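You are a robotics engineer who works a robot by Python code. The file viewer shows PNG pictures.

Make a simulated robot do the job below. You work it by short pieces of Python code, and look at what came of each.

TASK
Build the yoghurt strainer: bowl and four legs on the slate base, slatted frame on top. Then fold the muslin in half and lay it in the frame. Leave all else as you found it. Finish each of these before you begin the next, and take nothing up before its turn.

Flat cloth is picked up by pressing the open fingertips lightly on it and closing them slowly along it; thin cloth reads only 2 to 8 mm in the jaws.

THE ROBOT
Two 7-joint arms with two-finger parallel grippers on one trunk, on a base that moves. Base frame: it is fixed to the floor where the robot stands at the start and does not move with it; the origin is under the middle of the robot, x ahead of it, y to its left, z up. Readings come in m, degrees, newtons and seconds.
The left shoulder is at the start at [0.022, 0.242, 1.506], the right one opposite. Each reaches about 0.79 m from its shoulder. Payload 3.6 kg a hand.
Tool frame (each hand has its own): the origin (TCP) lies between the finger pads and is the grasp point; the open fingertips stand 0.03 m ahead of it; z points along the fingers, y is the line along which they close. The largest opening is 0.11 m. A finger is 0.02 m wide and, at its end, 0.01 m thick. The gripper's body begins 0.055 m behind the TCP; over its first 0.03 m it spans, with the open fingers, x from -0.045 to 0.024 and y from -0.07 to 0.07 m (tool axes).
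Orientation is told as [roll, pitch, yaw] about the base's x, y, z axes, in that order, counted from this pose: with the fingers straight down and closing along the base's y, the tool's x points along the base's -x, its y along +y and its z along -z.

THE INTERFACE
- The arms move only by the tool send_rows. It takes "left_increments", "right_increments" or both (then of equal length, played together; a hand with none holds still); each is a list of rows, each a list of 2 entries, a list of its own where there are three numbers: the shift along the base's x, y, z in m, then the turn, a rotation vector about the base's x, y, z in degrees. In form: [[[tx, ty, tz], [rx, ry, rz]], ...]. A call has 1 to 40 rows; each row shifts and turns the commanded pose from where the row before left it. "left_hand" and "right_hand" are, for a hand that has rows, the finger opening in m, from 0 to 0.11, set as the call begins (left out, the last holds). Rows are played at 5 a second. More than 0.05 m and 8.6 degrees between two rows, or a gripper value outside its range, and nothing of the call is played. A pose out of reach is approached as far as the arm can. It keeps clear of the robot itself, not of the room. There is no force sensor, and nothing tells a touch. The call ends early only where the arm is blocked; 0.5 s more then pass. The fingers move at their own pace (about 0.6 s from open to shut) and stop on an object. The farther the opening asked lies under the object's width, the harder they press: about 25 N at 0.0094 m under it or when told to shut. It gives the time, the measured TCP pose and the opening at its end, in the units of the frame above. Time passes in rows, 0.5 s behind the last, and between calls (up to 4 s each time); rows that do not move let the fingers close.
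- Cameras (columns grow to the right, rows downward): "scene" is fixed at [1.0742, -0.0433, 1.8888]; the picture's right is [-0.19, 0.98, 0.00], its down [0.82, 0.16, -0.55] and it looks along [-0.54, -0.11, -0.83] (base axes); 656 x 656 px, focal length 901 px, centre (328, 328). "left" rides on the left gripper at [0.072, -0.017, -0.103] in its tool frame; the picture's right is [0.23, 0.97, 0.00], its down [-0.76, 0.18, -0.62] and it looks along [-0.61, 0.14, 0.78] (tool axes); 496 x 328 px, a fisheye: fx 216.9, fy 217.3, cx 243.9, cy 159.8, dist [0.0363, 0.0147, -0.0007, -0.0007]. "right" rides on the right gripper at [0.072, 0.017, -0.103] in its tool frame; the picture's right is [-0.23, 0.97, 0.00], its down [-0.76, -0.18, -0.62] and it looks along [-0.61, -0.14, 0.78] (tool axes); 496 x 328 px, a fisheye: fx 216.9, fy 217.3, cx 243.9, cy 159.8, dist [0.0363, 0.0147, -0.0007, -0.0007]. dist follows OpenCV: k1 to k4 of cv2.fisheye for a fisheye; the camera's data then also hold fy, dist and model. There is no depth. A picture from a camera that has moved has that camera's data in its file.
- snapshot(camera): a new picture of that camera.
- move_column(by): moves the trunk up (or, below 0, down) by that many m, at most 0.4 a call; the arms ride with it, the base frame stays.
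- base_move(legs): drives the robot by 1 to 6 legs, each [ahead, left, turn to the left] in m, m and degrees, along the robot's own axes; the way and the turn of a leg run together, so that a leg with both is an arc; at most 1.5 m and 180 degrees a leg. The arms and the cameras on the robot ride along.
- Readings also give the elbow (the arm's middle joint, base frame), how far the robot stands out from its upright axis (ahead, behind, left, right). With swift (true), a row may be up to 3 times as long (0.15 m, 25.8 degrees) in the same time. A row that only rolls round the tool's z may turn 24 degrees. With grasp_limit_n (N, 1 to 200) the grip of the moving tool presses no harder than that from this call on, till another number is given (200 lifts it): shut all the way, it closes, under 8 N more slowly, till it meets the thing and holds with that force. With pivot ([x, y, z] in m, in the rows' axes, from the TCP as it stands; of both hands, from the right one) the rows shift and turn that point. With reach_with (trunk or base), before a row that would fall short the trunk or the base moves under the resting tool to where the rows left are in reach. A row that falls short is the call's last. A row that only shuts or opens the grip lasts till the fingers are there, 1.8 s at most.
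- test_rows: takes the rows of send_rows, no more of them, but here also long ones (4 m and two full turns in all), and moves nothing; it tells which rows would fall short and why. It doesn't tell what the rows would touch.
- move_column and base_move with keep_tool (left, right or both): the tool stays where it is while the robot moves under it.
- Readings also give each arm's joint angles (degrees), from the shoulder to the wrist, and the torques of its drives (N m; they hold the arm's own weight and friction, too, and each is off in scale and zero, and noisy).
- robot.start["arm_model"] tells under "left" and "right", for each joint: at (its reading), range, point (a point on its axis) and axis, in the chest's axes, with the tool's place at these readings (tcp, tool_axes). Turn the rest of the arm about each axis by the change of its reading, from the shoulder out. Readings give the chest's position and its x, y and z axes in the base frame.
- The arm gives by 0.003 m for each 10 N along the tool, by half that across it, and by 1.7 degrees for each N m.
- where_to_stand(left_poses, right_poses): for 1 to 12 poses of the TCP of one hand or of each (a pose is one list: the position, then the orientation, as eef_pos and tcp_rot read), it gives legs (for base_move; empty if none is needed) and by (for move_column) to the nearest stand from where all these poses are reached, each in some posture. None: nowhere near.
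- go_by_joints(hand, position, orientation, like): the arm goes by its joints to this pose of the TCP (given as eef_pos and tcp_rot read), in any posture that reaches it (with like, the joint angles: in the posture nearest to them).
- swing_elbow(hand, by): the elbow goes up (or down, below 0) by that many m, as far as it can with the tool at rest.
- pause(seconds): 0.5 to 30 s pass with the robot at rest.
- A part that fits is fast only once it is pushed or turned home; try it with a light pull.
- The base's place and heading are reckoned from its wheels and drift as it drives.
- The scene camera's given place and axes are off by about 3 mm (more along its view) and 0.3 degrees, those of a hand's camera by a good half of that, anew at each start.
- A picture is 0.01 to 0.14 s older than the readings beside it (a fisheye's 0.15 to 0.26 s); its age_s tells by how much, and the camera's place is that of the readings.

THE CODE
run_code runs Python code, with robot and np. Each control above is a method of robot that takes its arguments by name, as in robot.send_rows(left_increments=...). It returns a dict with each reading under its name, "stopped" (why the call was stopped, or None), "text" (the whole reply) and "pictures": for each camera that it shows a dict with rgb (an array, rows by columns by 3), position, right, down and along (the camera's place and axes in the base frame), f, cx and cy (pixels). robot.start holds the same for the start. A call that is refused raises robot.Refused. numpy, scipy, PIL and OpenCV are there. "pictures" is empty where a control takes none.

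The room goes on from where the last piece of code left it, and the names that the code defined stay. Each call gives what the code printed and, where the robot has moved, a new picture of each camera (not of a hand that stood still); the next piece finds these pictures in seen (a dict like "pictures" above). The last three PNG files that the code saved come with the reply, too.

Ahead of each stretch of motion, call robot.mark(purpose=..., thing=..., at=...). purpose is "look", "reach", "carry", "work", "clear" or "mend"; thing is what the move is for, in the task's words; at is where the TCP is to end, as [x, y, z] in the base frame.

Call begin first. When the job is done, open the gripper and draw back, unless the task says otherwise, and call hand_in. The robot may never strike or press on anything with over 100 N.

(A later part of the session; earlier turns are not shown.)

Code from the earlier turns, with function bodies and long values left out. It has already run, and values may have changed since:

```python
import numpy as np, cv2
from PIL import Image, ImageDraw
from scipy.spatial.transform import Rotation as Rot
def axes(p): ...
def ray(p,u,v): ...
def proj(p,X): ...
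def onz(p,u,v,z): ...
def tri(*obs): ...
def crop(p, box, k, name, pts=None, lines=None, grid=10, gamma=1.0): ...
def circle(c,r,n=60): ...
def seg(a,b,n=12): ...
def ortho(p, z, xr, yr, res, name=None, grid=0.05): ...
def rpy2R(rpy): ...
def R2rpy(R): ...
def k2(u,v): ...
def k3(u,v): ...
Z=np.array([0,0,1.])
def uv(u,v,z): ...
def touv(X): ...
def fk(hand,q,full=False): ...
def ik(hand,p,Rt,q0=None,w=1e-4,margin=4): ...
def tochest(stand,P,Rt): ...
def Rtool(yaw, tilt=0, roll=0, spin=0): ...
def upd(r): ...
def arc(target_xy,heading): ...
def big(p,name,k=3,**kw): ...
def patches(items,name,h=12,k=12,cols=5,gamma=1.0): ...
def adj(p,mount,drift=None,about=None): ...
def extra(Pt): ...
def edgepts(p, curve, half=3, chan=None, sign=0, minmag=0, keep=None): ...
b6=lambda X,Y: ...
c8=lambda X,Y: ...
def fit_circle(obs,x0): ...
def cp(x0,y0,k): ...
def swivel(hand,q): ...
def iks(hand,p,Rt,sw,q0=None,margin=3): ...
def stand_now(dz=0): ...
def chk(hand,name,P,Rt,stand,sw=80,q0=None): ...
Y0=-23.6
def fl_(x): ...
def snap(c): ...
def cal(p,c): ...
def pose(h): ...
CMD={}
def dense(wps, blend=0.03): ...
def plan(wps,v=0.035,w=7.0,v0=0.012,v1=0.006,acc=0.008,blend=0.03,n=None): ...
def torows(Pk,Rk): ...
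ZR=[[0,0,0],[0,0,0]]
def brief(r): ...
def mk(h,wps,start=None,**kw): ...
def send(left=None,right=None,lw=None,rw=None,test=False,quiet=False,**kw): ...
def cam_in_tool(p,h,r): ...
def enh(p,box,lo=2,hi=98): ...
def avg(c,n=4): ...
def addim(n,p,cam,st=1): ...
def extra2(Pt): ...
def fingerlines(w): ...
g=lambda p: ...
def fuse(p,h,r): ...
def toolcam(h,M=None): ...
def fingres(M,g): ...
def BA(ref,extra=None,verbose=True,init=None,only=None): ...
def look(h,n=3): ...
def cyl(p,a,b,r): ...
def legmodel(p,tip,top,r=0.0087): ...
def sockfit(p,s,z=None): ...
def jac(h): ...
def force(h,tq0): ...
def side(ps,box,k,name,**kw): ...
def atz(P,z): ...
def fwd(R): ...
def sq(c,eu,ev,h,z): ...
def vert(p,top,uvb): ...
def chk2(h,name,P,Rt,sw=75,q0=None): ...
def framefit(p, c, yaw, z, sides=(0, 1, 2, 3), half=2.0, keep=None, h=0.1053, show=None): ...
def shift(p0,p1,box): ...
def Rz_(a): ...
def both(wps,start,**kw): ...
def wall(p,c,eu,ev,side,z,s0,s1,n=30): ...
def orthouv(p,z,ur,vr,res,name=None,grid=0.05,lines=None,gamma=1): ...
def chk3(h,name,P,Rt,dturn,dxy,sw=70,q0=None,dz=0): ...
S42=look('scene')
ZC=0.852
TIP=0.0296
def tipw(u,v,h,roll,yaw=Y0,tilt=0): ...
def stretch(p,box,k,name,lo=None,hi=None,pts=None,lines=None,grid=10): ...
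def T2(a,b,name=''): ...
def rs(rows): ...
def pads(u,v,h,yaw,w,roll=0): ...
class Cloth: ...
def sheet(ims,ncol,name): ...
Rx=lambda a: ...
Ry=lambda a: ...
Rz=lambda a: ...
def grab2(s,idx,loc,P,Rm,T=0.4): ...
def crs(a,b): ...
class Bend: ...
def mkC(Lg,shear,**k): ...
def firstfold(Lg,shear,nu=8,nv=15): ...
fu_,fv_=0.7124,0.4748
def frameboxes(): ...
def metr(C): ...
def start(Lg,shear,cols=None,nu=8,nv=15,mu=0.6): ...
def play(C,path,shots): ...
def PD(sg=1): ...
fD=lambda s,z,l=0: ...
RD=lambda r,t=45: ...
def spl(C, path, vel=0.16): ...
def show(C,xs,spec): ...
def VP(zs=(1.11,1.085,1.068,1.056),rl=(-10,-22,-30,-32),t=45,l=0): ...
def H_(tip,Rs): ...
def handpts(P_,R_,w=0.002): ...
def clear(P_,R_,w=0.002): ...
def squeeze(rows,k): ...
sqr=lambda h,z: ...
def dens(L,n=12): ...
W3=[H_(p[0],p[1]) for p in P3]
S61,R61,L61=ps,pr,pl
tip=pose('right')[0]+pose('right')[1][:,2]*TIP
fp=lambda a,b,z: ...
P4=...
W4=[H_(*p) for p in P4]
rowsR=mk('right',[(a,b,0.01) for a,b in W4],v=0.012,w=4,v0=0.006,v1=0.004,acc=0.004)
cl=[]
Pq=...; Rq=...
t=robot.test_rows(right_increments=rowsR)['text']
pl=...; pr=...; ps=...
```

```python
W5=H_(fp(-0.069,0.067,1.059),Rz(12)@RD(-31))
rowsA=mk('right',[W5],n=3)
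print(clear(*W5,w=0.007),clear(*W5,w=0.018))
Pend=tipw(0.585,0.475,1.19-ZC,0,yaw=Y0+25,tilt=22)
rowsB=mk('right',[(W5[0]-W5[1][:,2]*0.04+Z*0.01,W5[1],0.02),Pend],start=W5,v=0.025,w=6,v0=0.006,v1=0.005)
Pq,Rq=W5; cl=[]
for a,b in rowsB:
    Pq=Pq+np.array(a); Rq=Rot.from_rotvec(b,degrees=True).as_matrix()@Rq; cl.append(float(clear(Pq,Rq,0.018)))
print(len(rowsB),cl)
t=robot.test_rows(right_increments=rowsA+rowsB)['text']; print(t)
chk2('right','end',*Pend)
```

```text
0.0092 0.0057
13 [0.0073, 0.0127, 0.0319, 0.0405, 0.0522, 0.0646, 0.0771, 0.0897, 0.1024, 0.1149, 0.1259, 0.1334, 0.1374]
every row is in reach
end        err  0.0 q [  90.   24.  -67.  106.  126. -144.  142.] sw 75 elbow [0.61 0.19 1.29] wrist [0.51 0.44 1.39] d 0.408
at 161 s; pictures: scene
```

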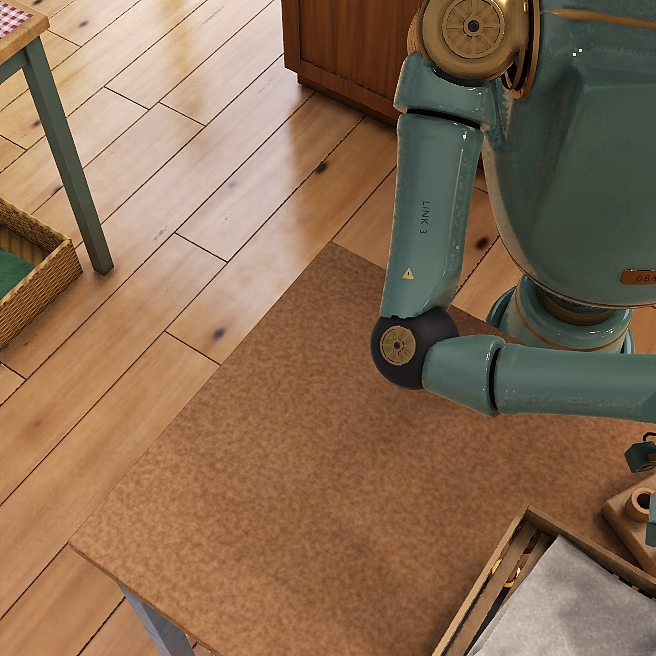

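```python
Pend=tipw(0.58,0.44,1.175-ZC,0,yaw=Y0+38,tilt=28)
chk2('right','end',*Pend)
rowsB=mk('right',[(W5[0]-W5[1][:,2]*0.04+Z*0.01,W5[1],0.02),Pend],start=W5,v=0.025,w=6,v0=0.006,v1=0.005)
t=robot.test_rows(right_increments=rowsA+rowsB)['text']; print(t)
assert 'every row is in reach' in t
robot.mark(purpose='carry',thing='muslin',at=list(W5[0]))
r=send(right=rowsA,quiet=True)
robot.mark(purpose='clear',thing='muslin',at=list(Pend[0]))
r=send(right=[ZR]*2+rowsB,rw=0.018)
ps=look('scene'); pr=look('right',4); pl=look('left',4); S63,R63,L63=ps,pr,pl
big(pr,'c.png')
crop(pl,(100,20,280,190),7,'b.png',lines=[dens(sqr(0.108,1.049))])
orthouv(ps,1.030,(0.59,0.84),(0.35,0.60),0.00025,'a.png',grid=0.02,lines=[sqr(0.1025,1.03)])
```

```text
end        err  0.0 q [  86.   35.  -66.  122.  115. -133.  126.] sw 75 elbow [0.62 0.14 1.27] wrist [0.5  0.38 1.37] d 0.344
every row is in reach
t 166.2 stopped: None
  ! right joints allow a turn about the tool's z of: [50.0, -310.0]
left uvz [0.5088 0.6888 1.219 ] rot [-0.2, -39.9, -53.4] w 0.0336 dev mm [-1.2 -1.2 -1. ] deg [-0.1 -0.2 -0. ] 
    q [83.1, 36.3, -60.2, 88.8, 118.7, -89.3, 8.6] tq [18.19, -0.96, 6.66, -0.49, 0.04, 0.63, -0.08] elbow [0.13 0.77 1.26] sw 67
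right uvz [0.5689 0.4312 1.2031] rot [0.0, -28.0, 14.3] w 0.0178 dev mm [-0.1 -0.2  1.9] deg [-0.  -0.  -0.1] 
    q [90.4, 35.8, -70.8, 121.6, 113.8, -127.8, 124.0] tq [13.04, -0.19, 5.97, -0.53, -0.38, -0.2, 0.0] elbow [0.62 0.13 1.29] sw 80
at 166 s; pictures: scene, right, c.png, b.png, a.png
```

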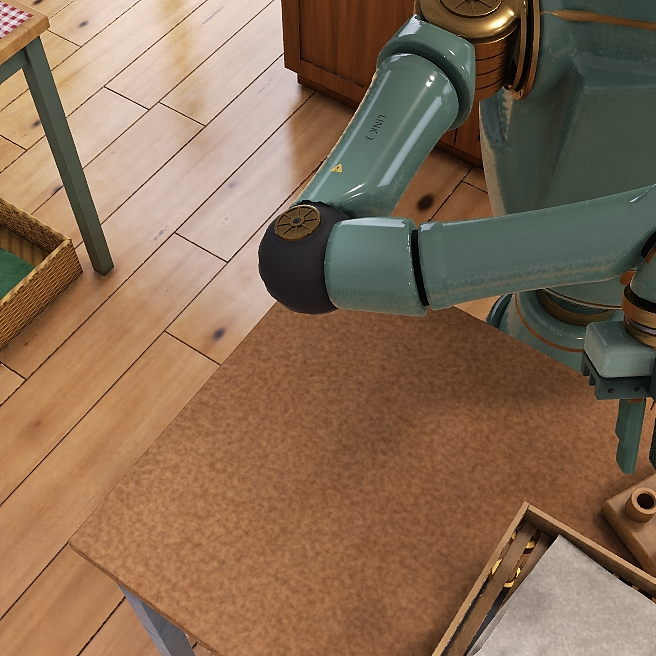

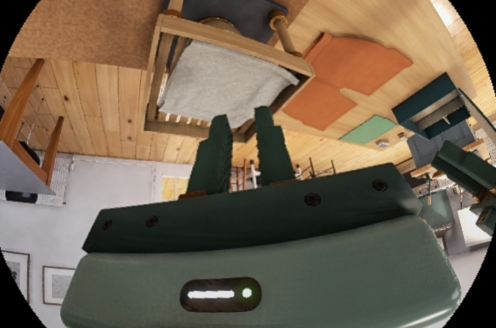

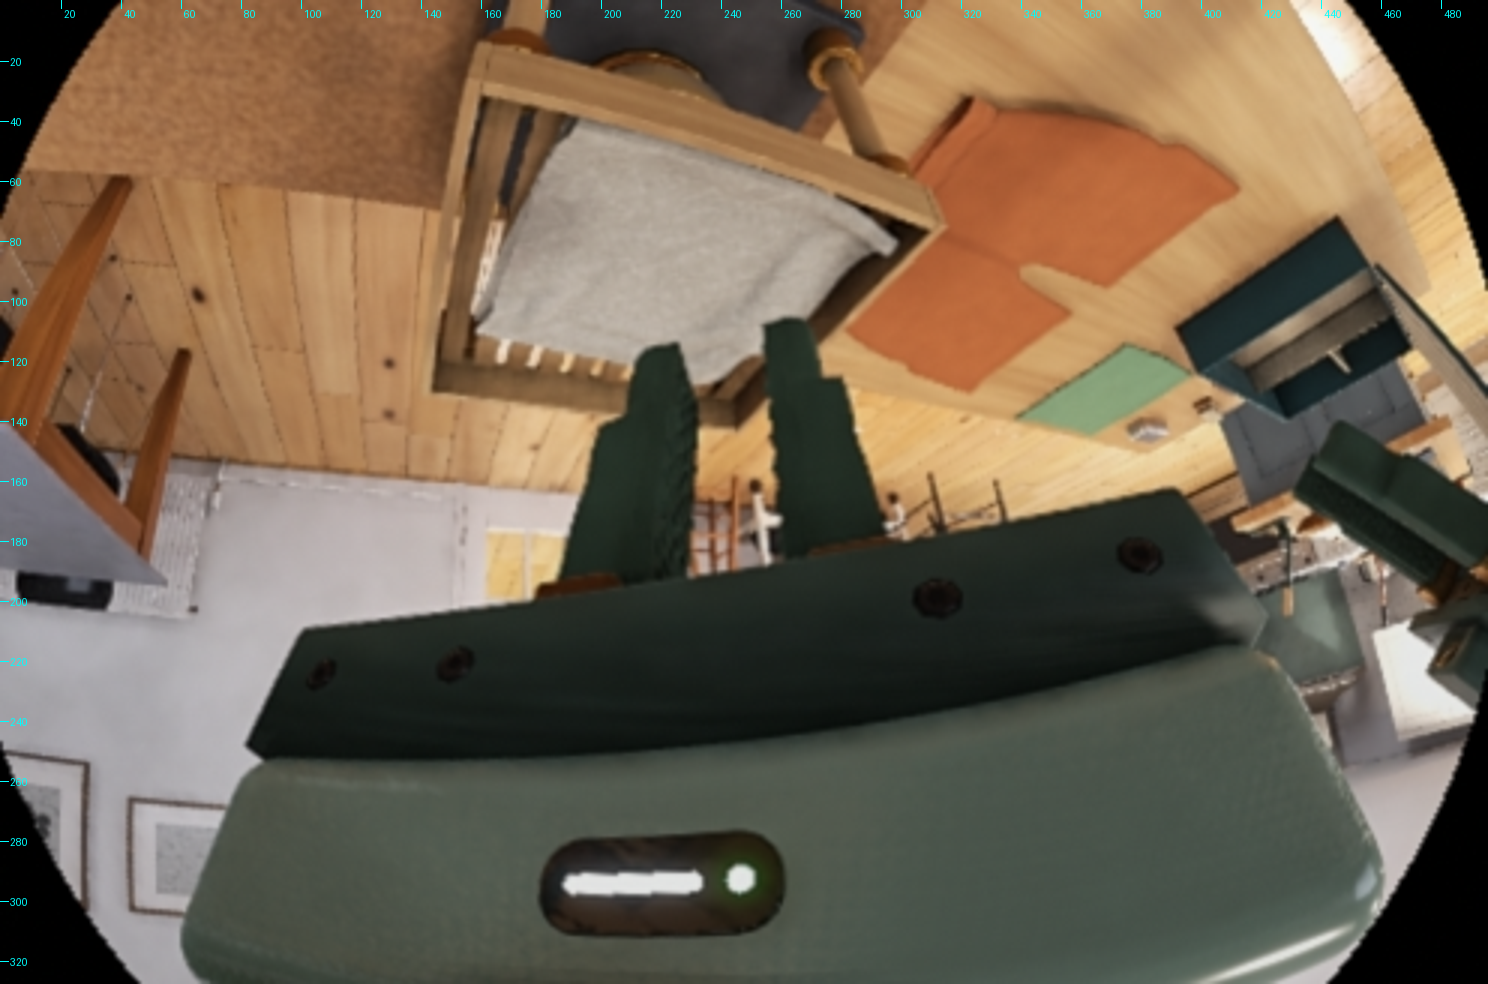

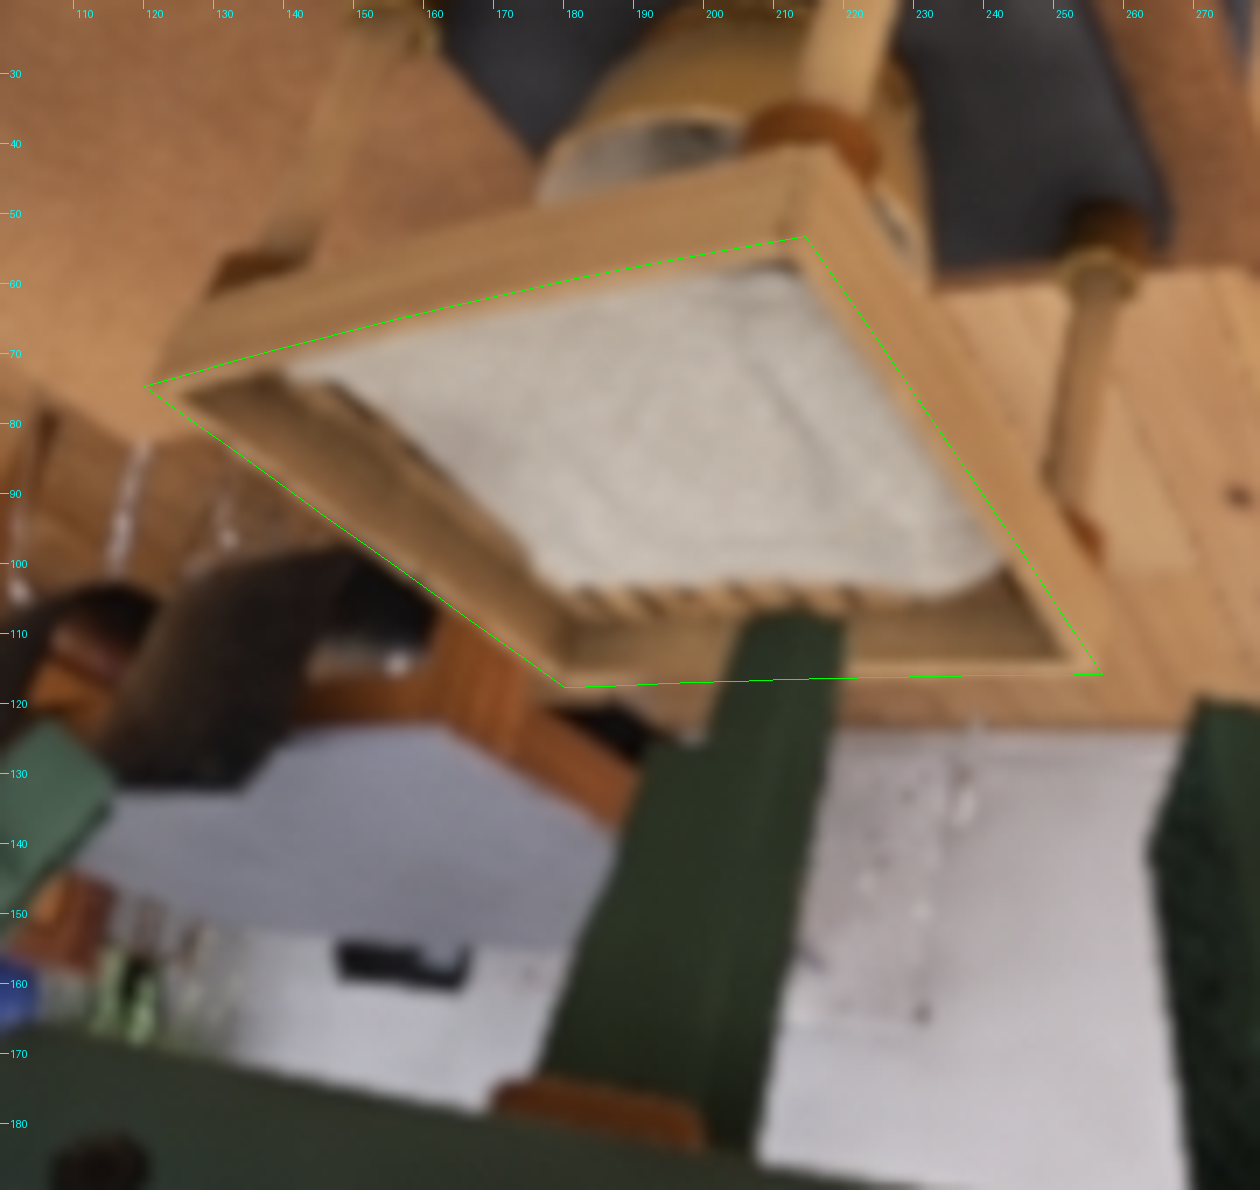

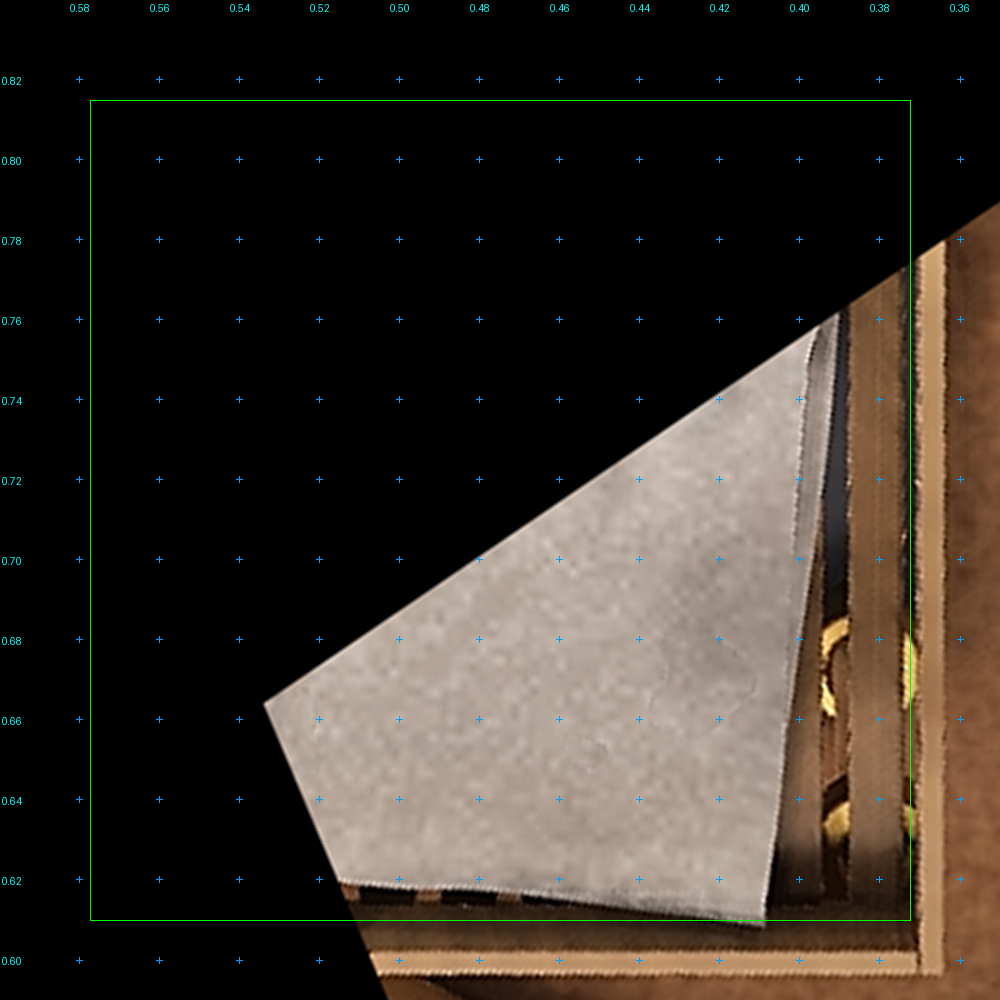

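```python
a=orthouv(R63,1.028,(0.59,0.84),(0.35,0.60),0.0003,None,grid=0.02,lines=[sqr(0.1025,1.028)],gamma=1.3)
b=orthouv(L63,1.028,(0.59,0.84),(0.35,0.60),0.0003,None,grid=0.02,lines=[sqr(0.1025,1.028)],gamma=1.3)
o=Image.new('RGB',(a.size[0]*2,a.size[1])); o.paste(a,(0,0)); o.paste(b,(a.size[0],0)); o.save('a.png')
stretch(R63,(135,0,325,150),8,'c.png',lo=20,hi=225,lines=[dens(sqr(0.108,1.049),30)])
print(shift(S42,S63,(505,495,560,520)))
o=Image.new('RGB',(1312,656)); o.paste(Image.fromarray(robot.start['pictures']['scene']['rgb']),(0,0)); o.paste(Image.fromarray(S63['rgb']),(656,0)); o.save('b.png')
```

```text
(array([-0.0127,  0.0249], dtype=float32), 0.997)
at 166 s; pictures: a.png, c.png, b.png
```

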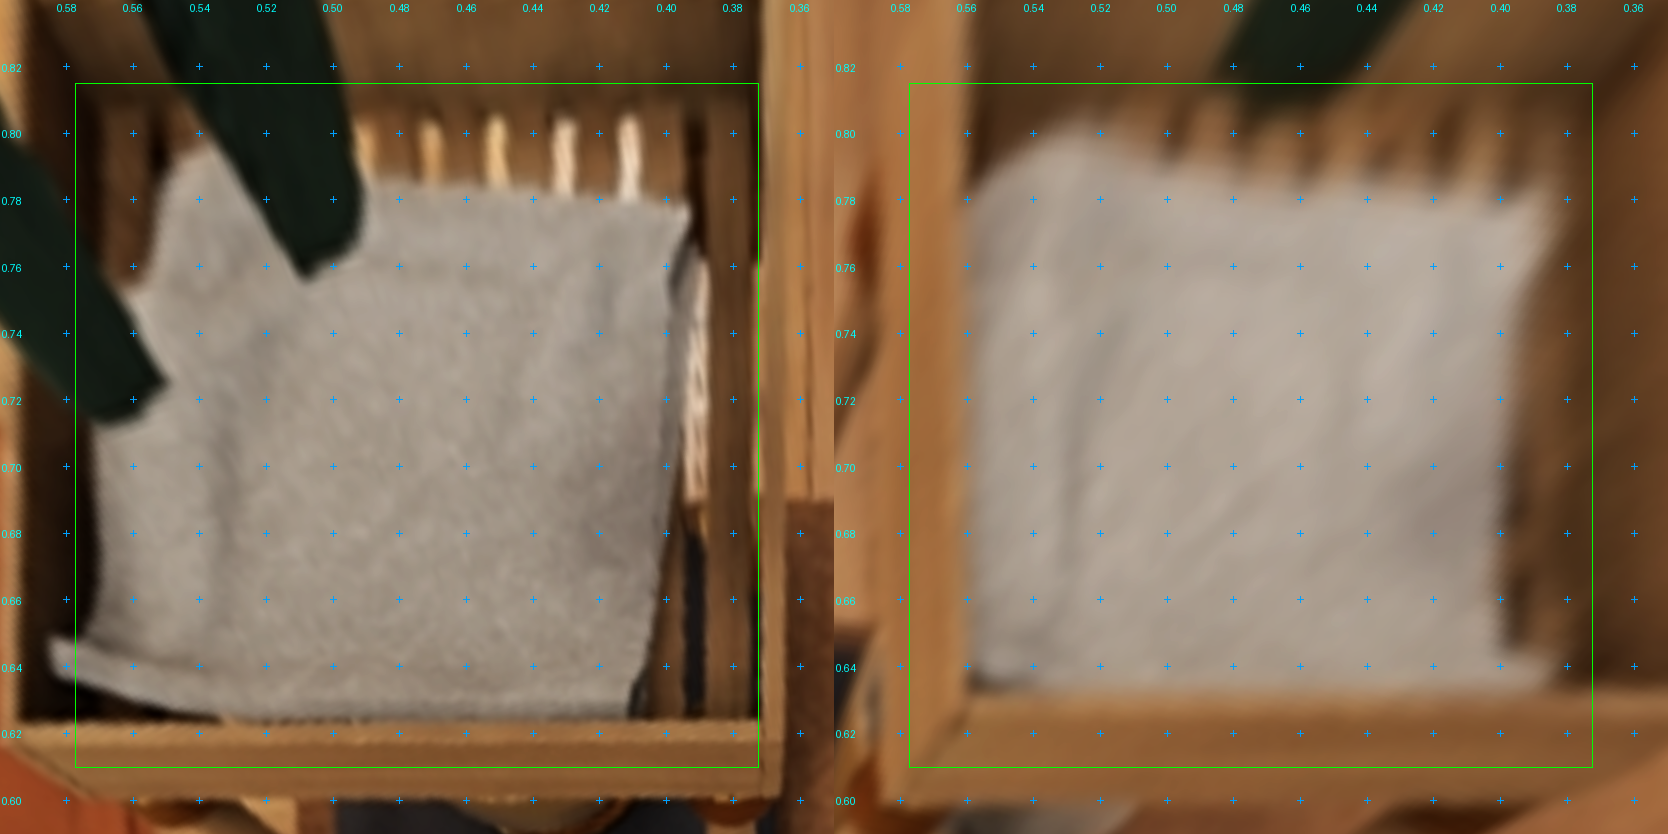

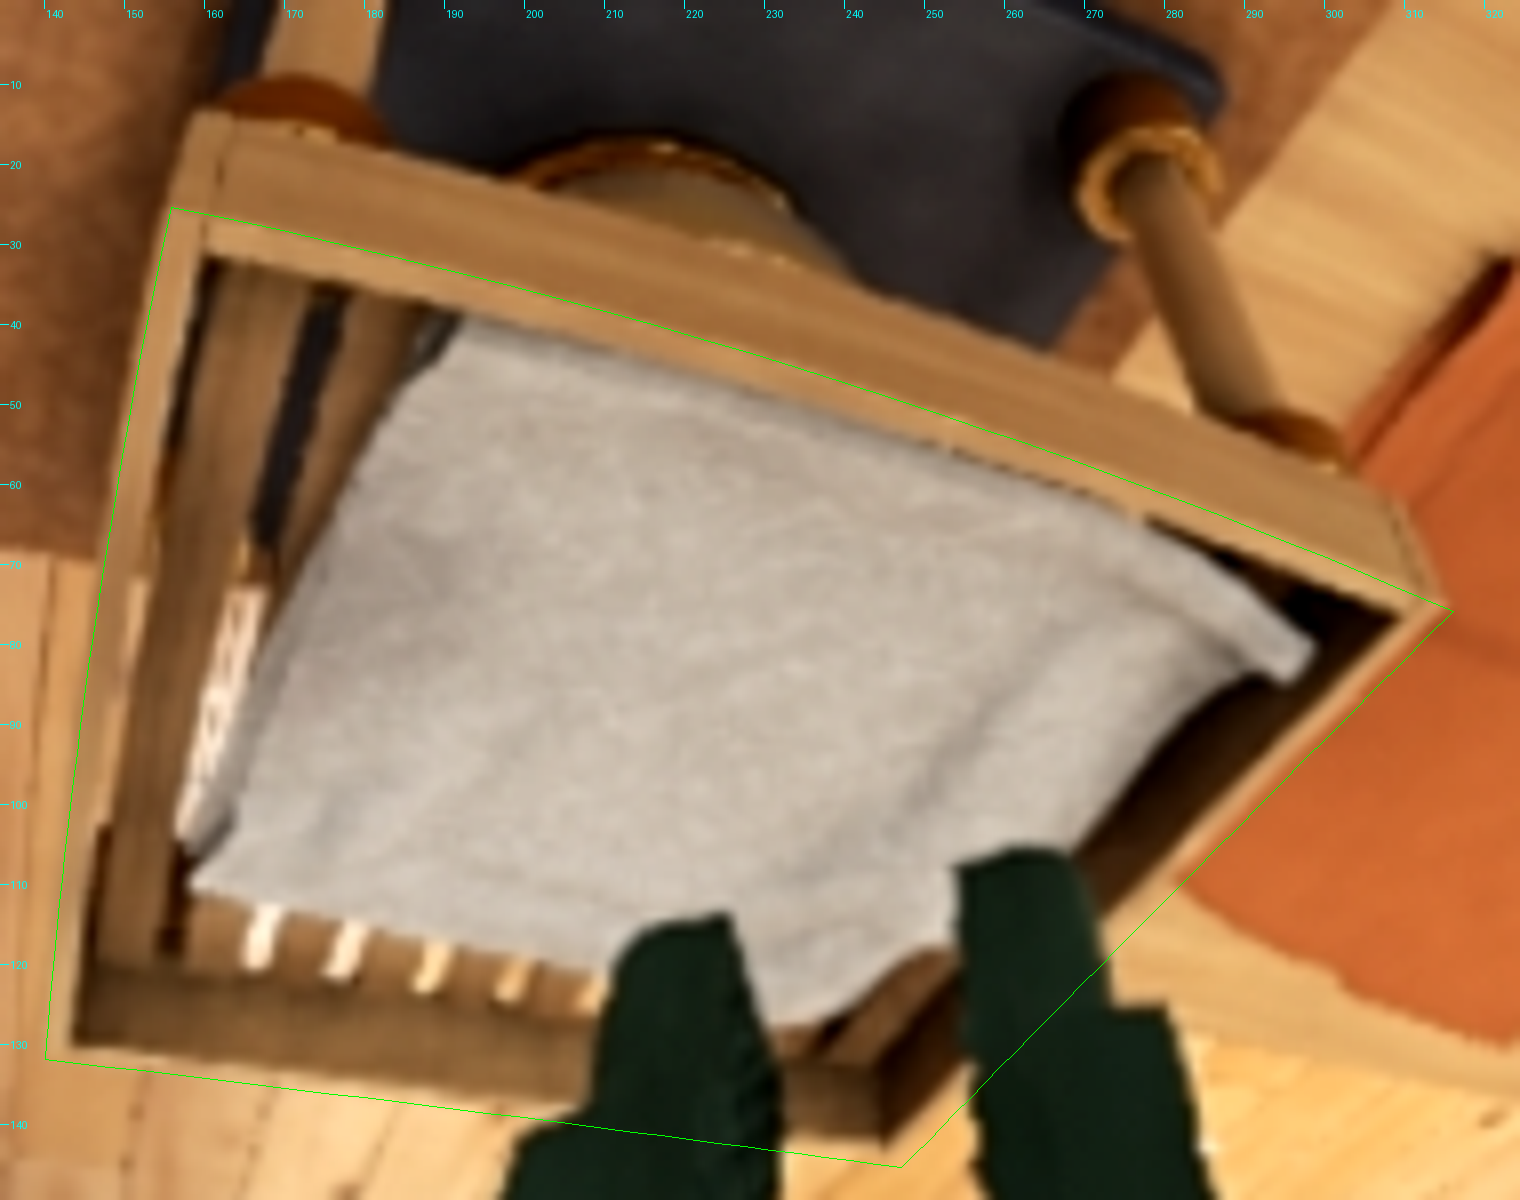

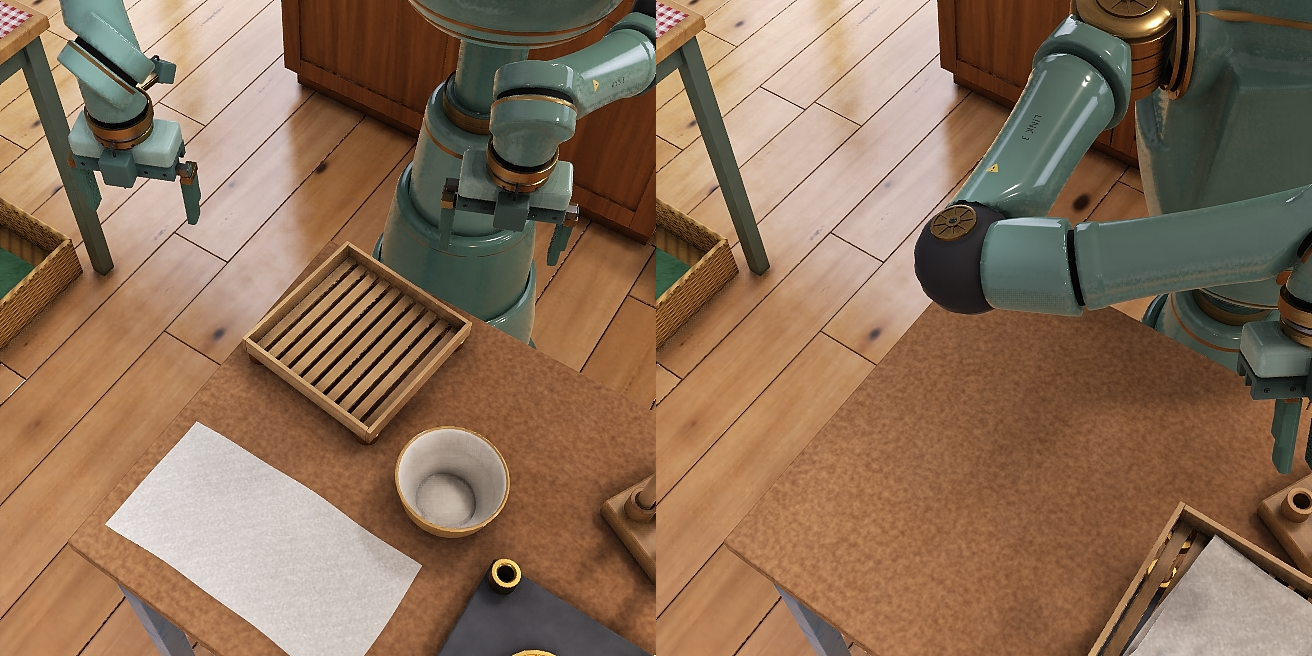

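```python
Pf=tipw(0.565,0.36,1.185-ZC,0,yaw=Y0+28,tilt=30)
rowsR=mk('right',[Pf],v=0.025,w=5,v0=0.008,v1=0.005)
t=robot.test_rows(right_increments=rowsR)['text']; print(len(rowsR),t)
assert 'every row is in reach' in t
robot.mark(purpose='clear',thing='muslin',at=list(Pf[0]))
r=send(right=rowsR,rw=0.08)
ps=look('scene'); pr=look('right',4); pl=look('left',3)
stretch(pr,(160,0,360,160),7,'c.png',lo=20,hi=225)
crop(pl,(110,0,280,135),7,'b.png')
print(shift(S42,ps,(505,495,560,520)))
```

```text
5 every row is in reach
t 167.7 stopped: None
  ! right joints allow a turn about the tool's z of: [40.0, -330.0]
left uvz [0.5086 0.6886 1.2191] rot [-0.2, -39.9, -53.4] w 0.0336 dev mm [-1.3 -1.4 -0.9] deg [-0.1 -0.2 -0. ] 
    q [82.9, 36.3, -60.2, 88.8, 118.6, -89.1, 8.5] tq [18.33, -0.74, 6.5, -0.4, 0.02, 0.64, -0.09] elbow [0.13 0.77 1.26] sw 67
right uvz [0.5498 0.3553 1.2111] rot [0.0, -30.2, 4.6] w 0.0798 dev mm [-2.1  2.3  0.5] deg [ 0.  -0.2  0.2] 
    q [98.7, 45.8, -76.2, 137.2, 122.1, -130.7, 143.0] tq [11.37, 0.04, 5.48, -1.65, -0.37, -0.37, -0.01] elbow [0.62 0.07 1.32] sw 87
(array([-0.0279,  0.0027], dtype=float32), 0.993)
at 168 s; pictures: scene, right, c.png, b.png
```

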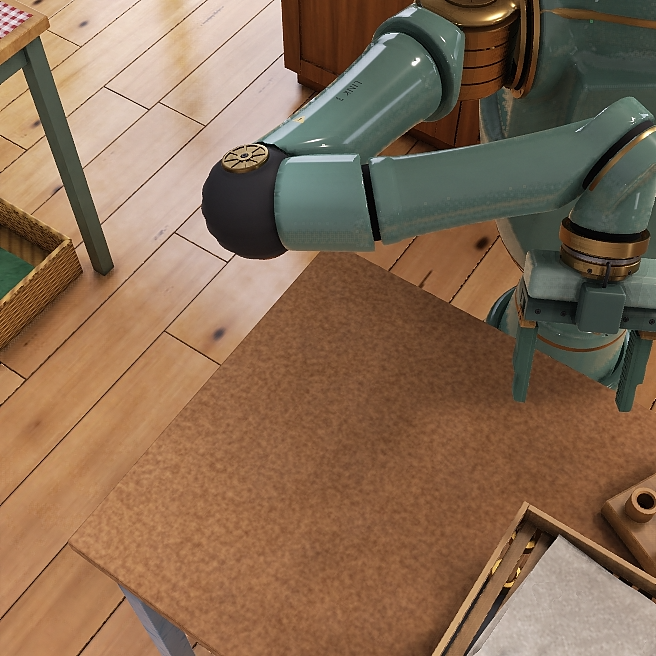

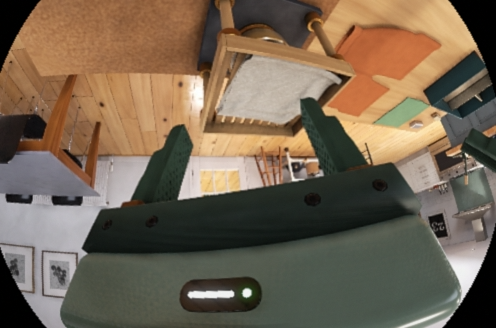

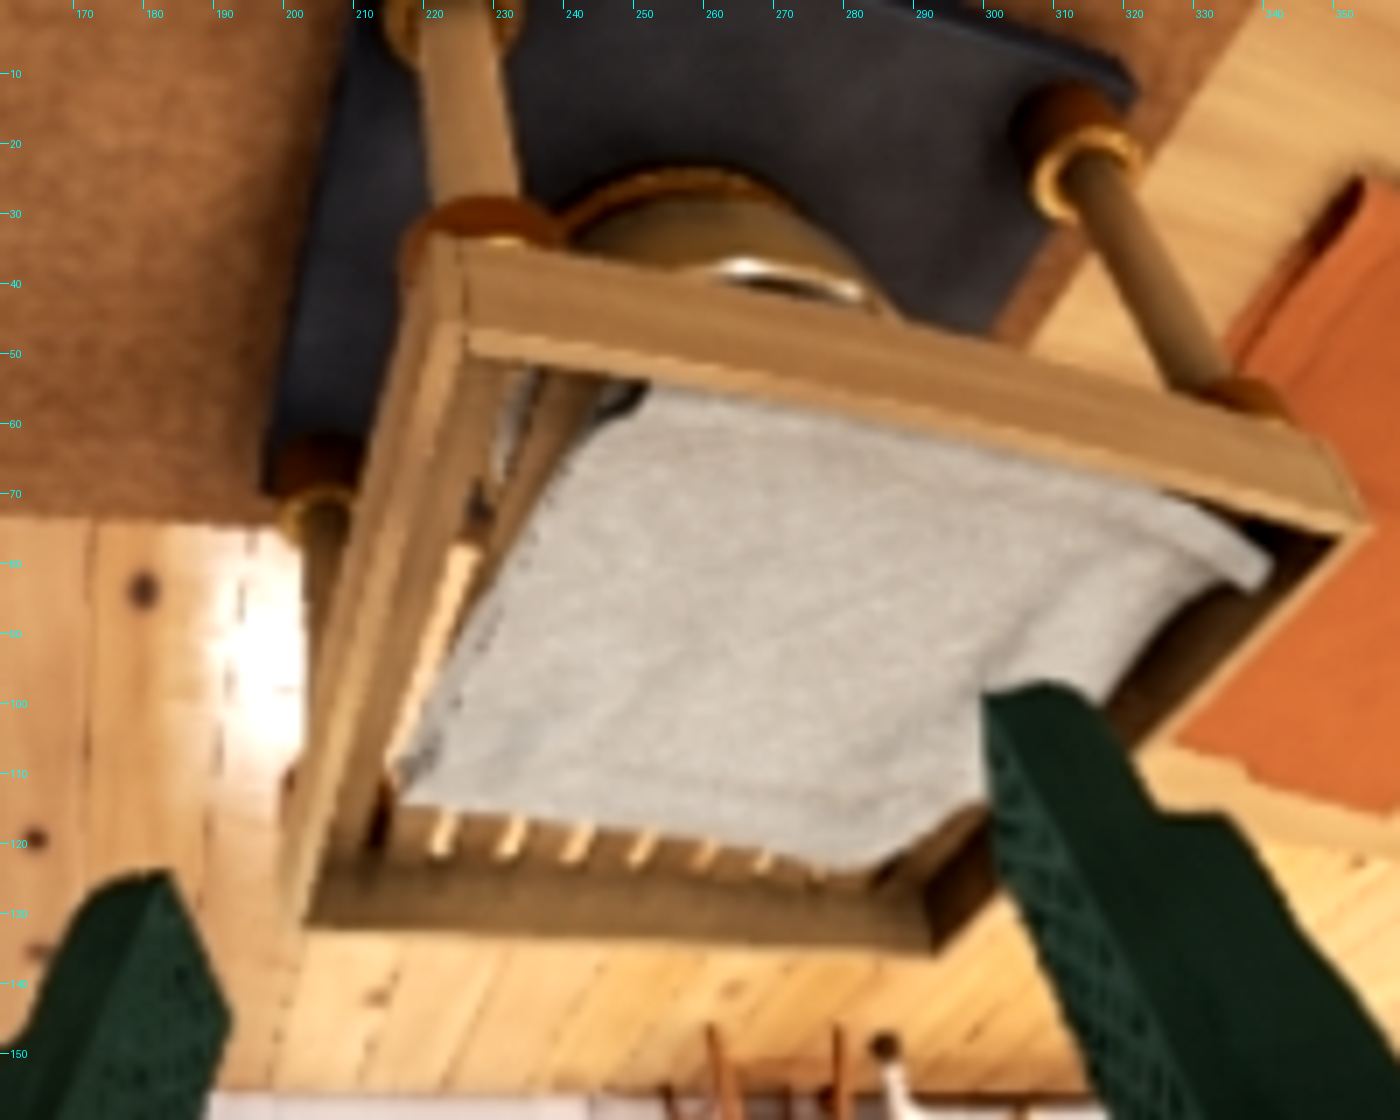

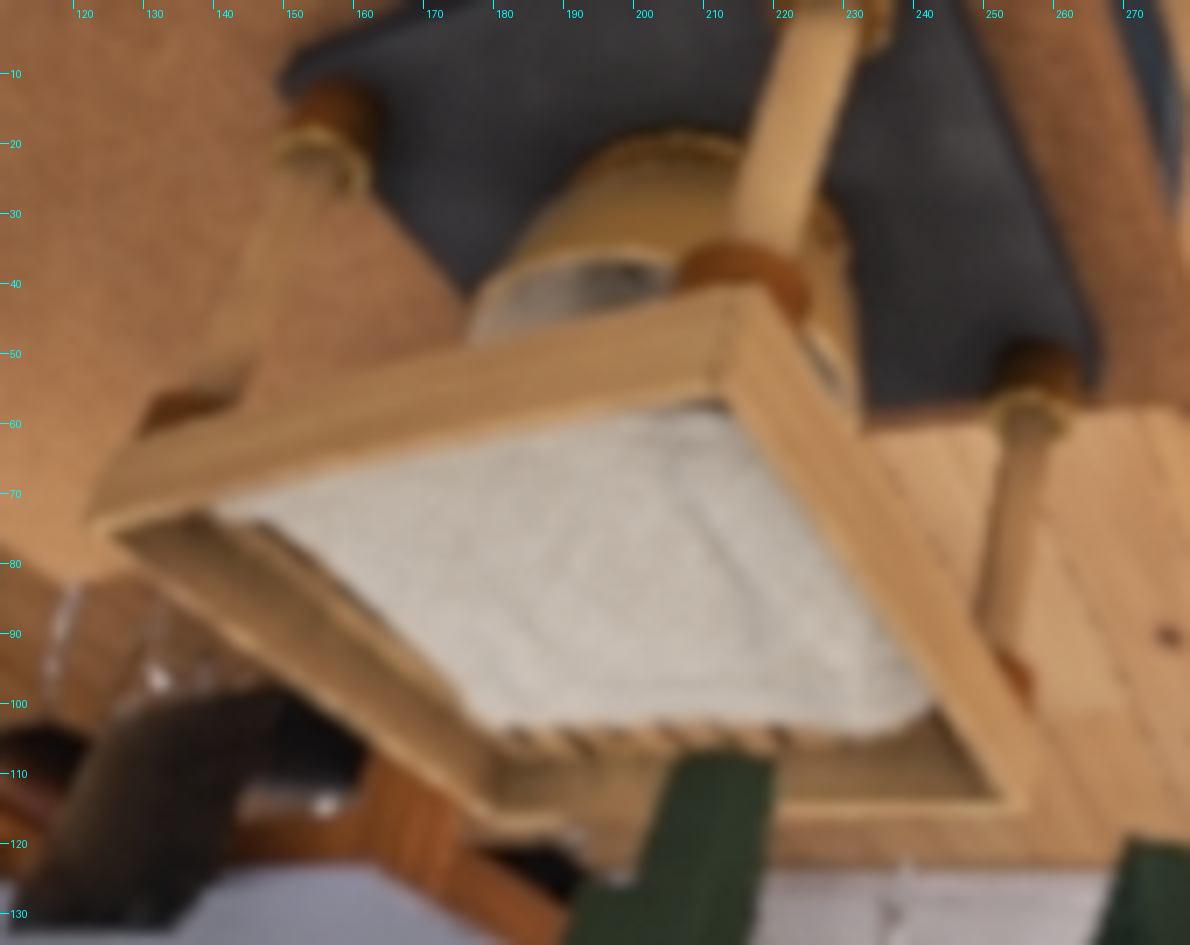

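Request:
hand_in()

```text
Handed in.
```

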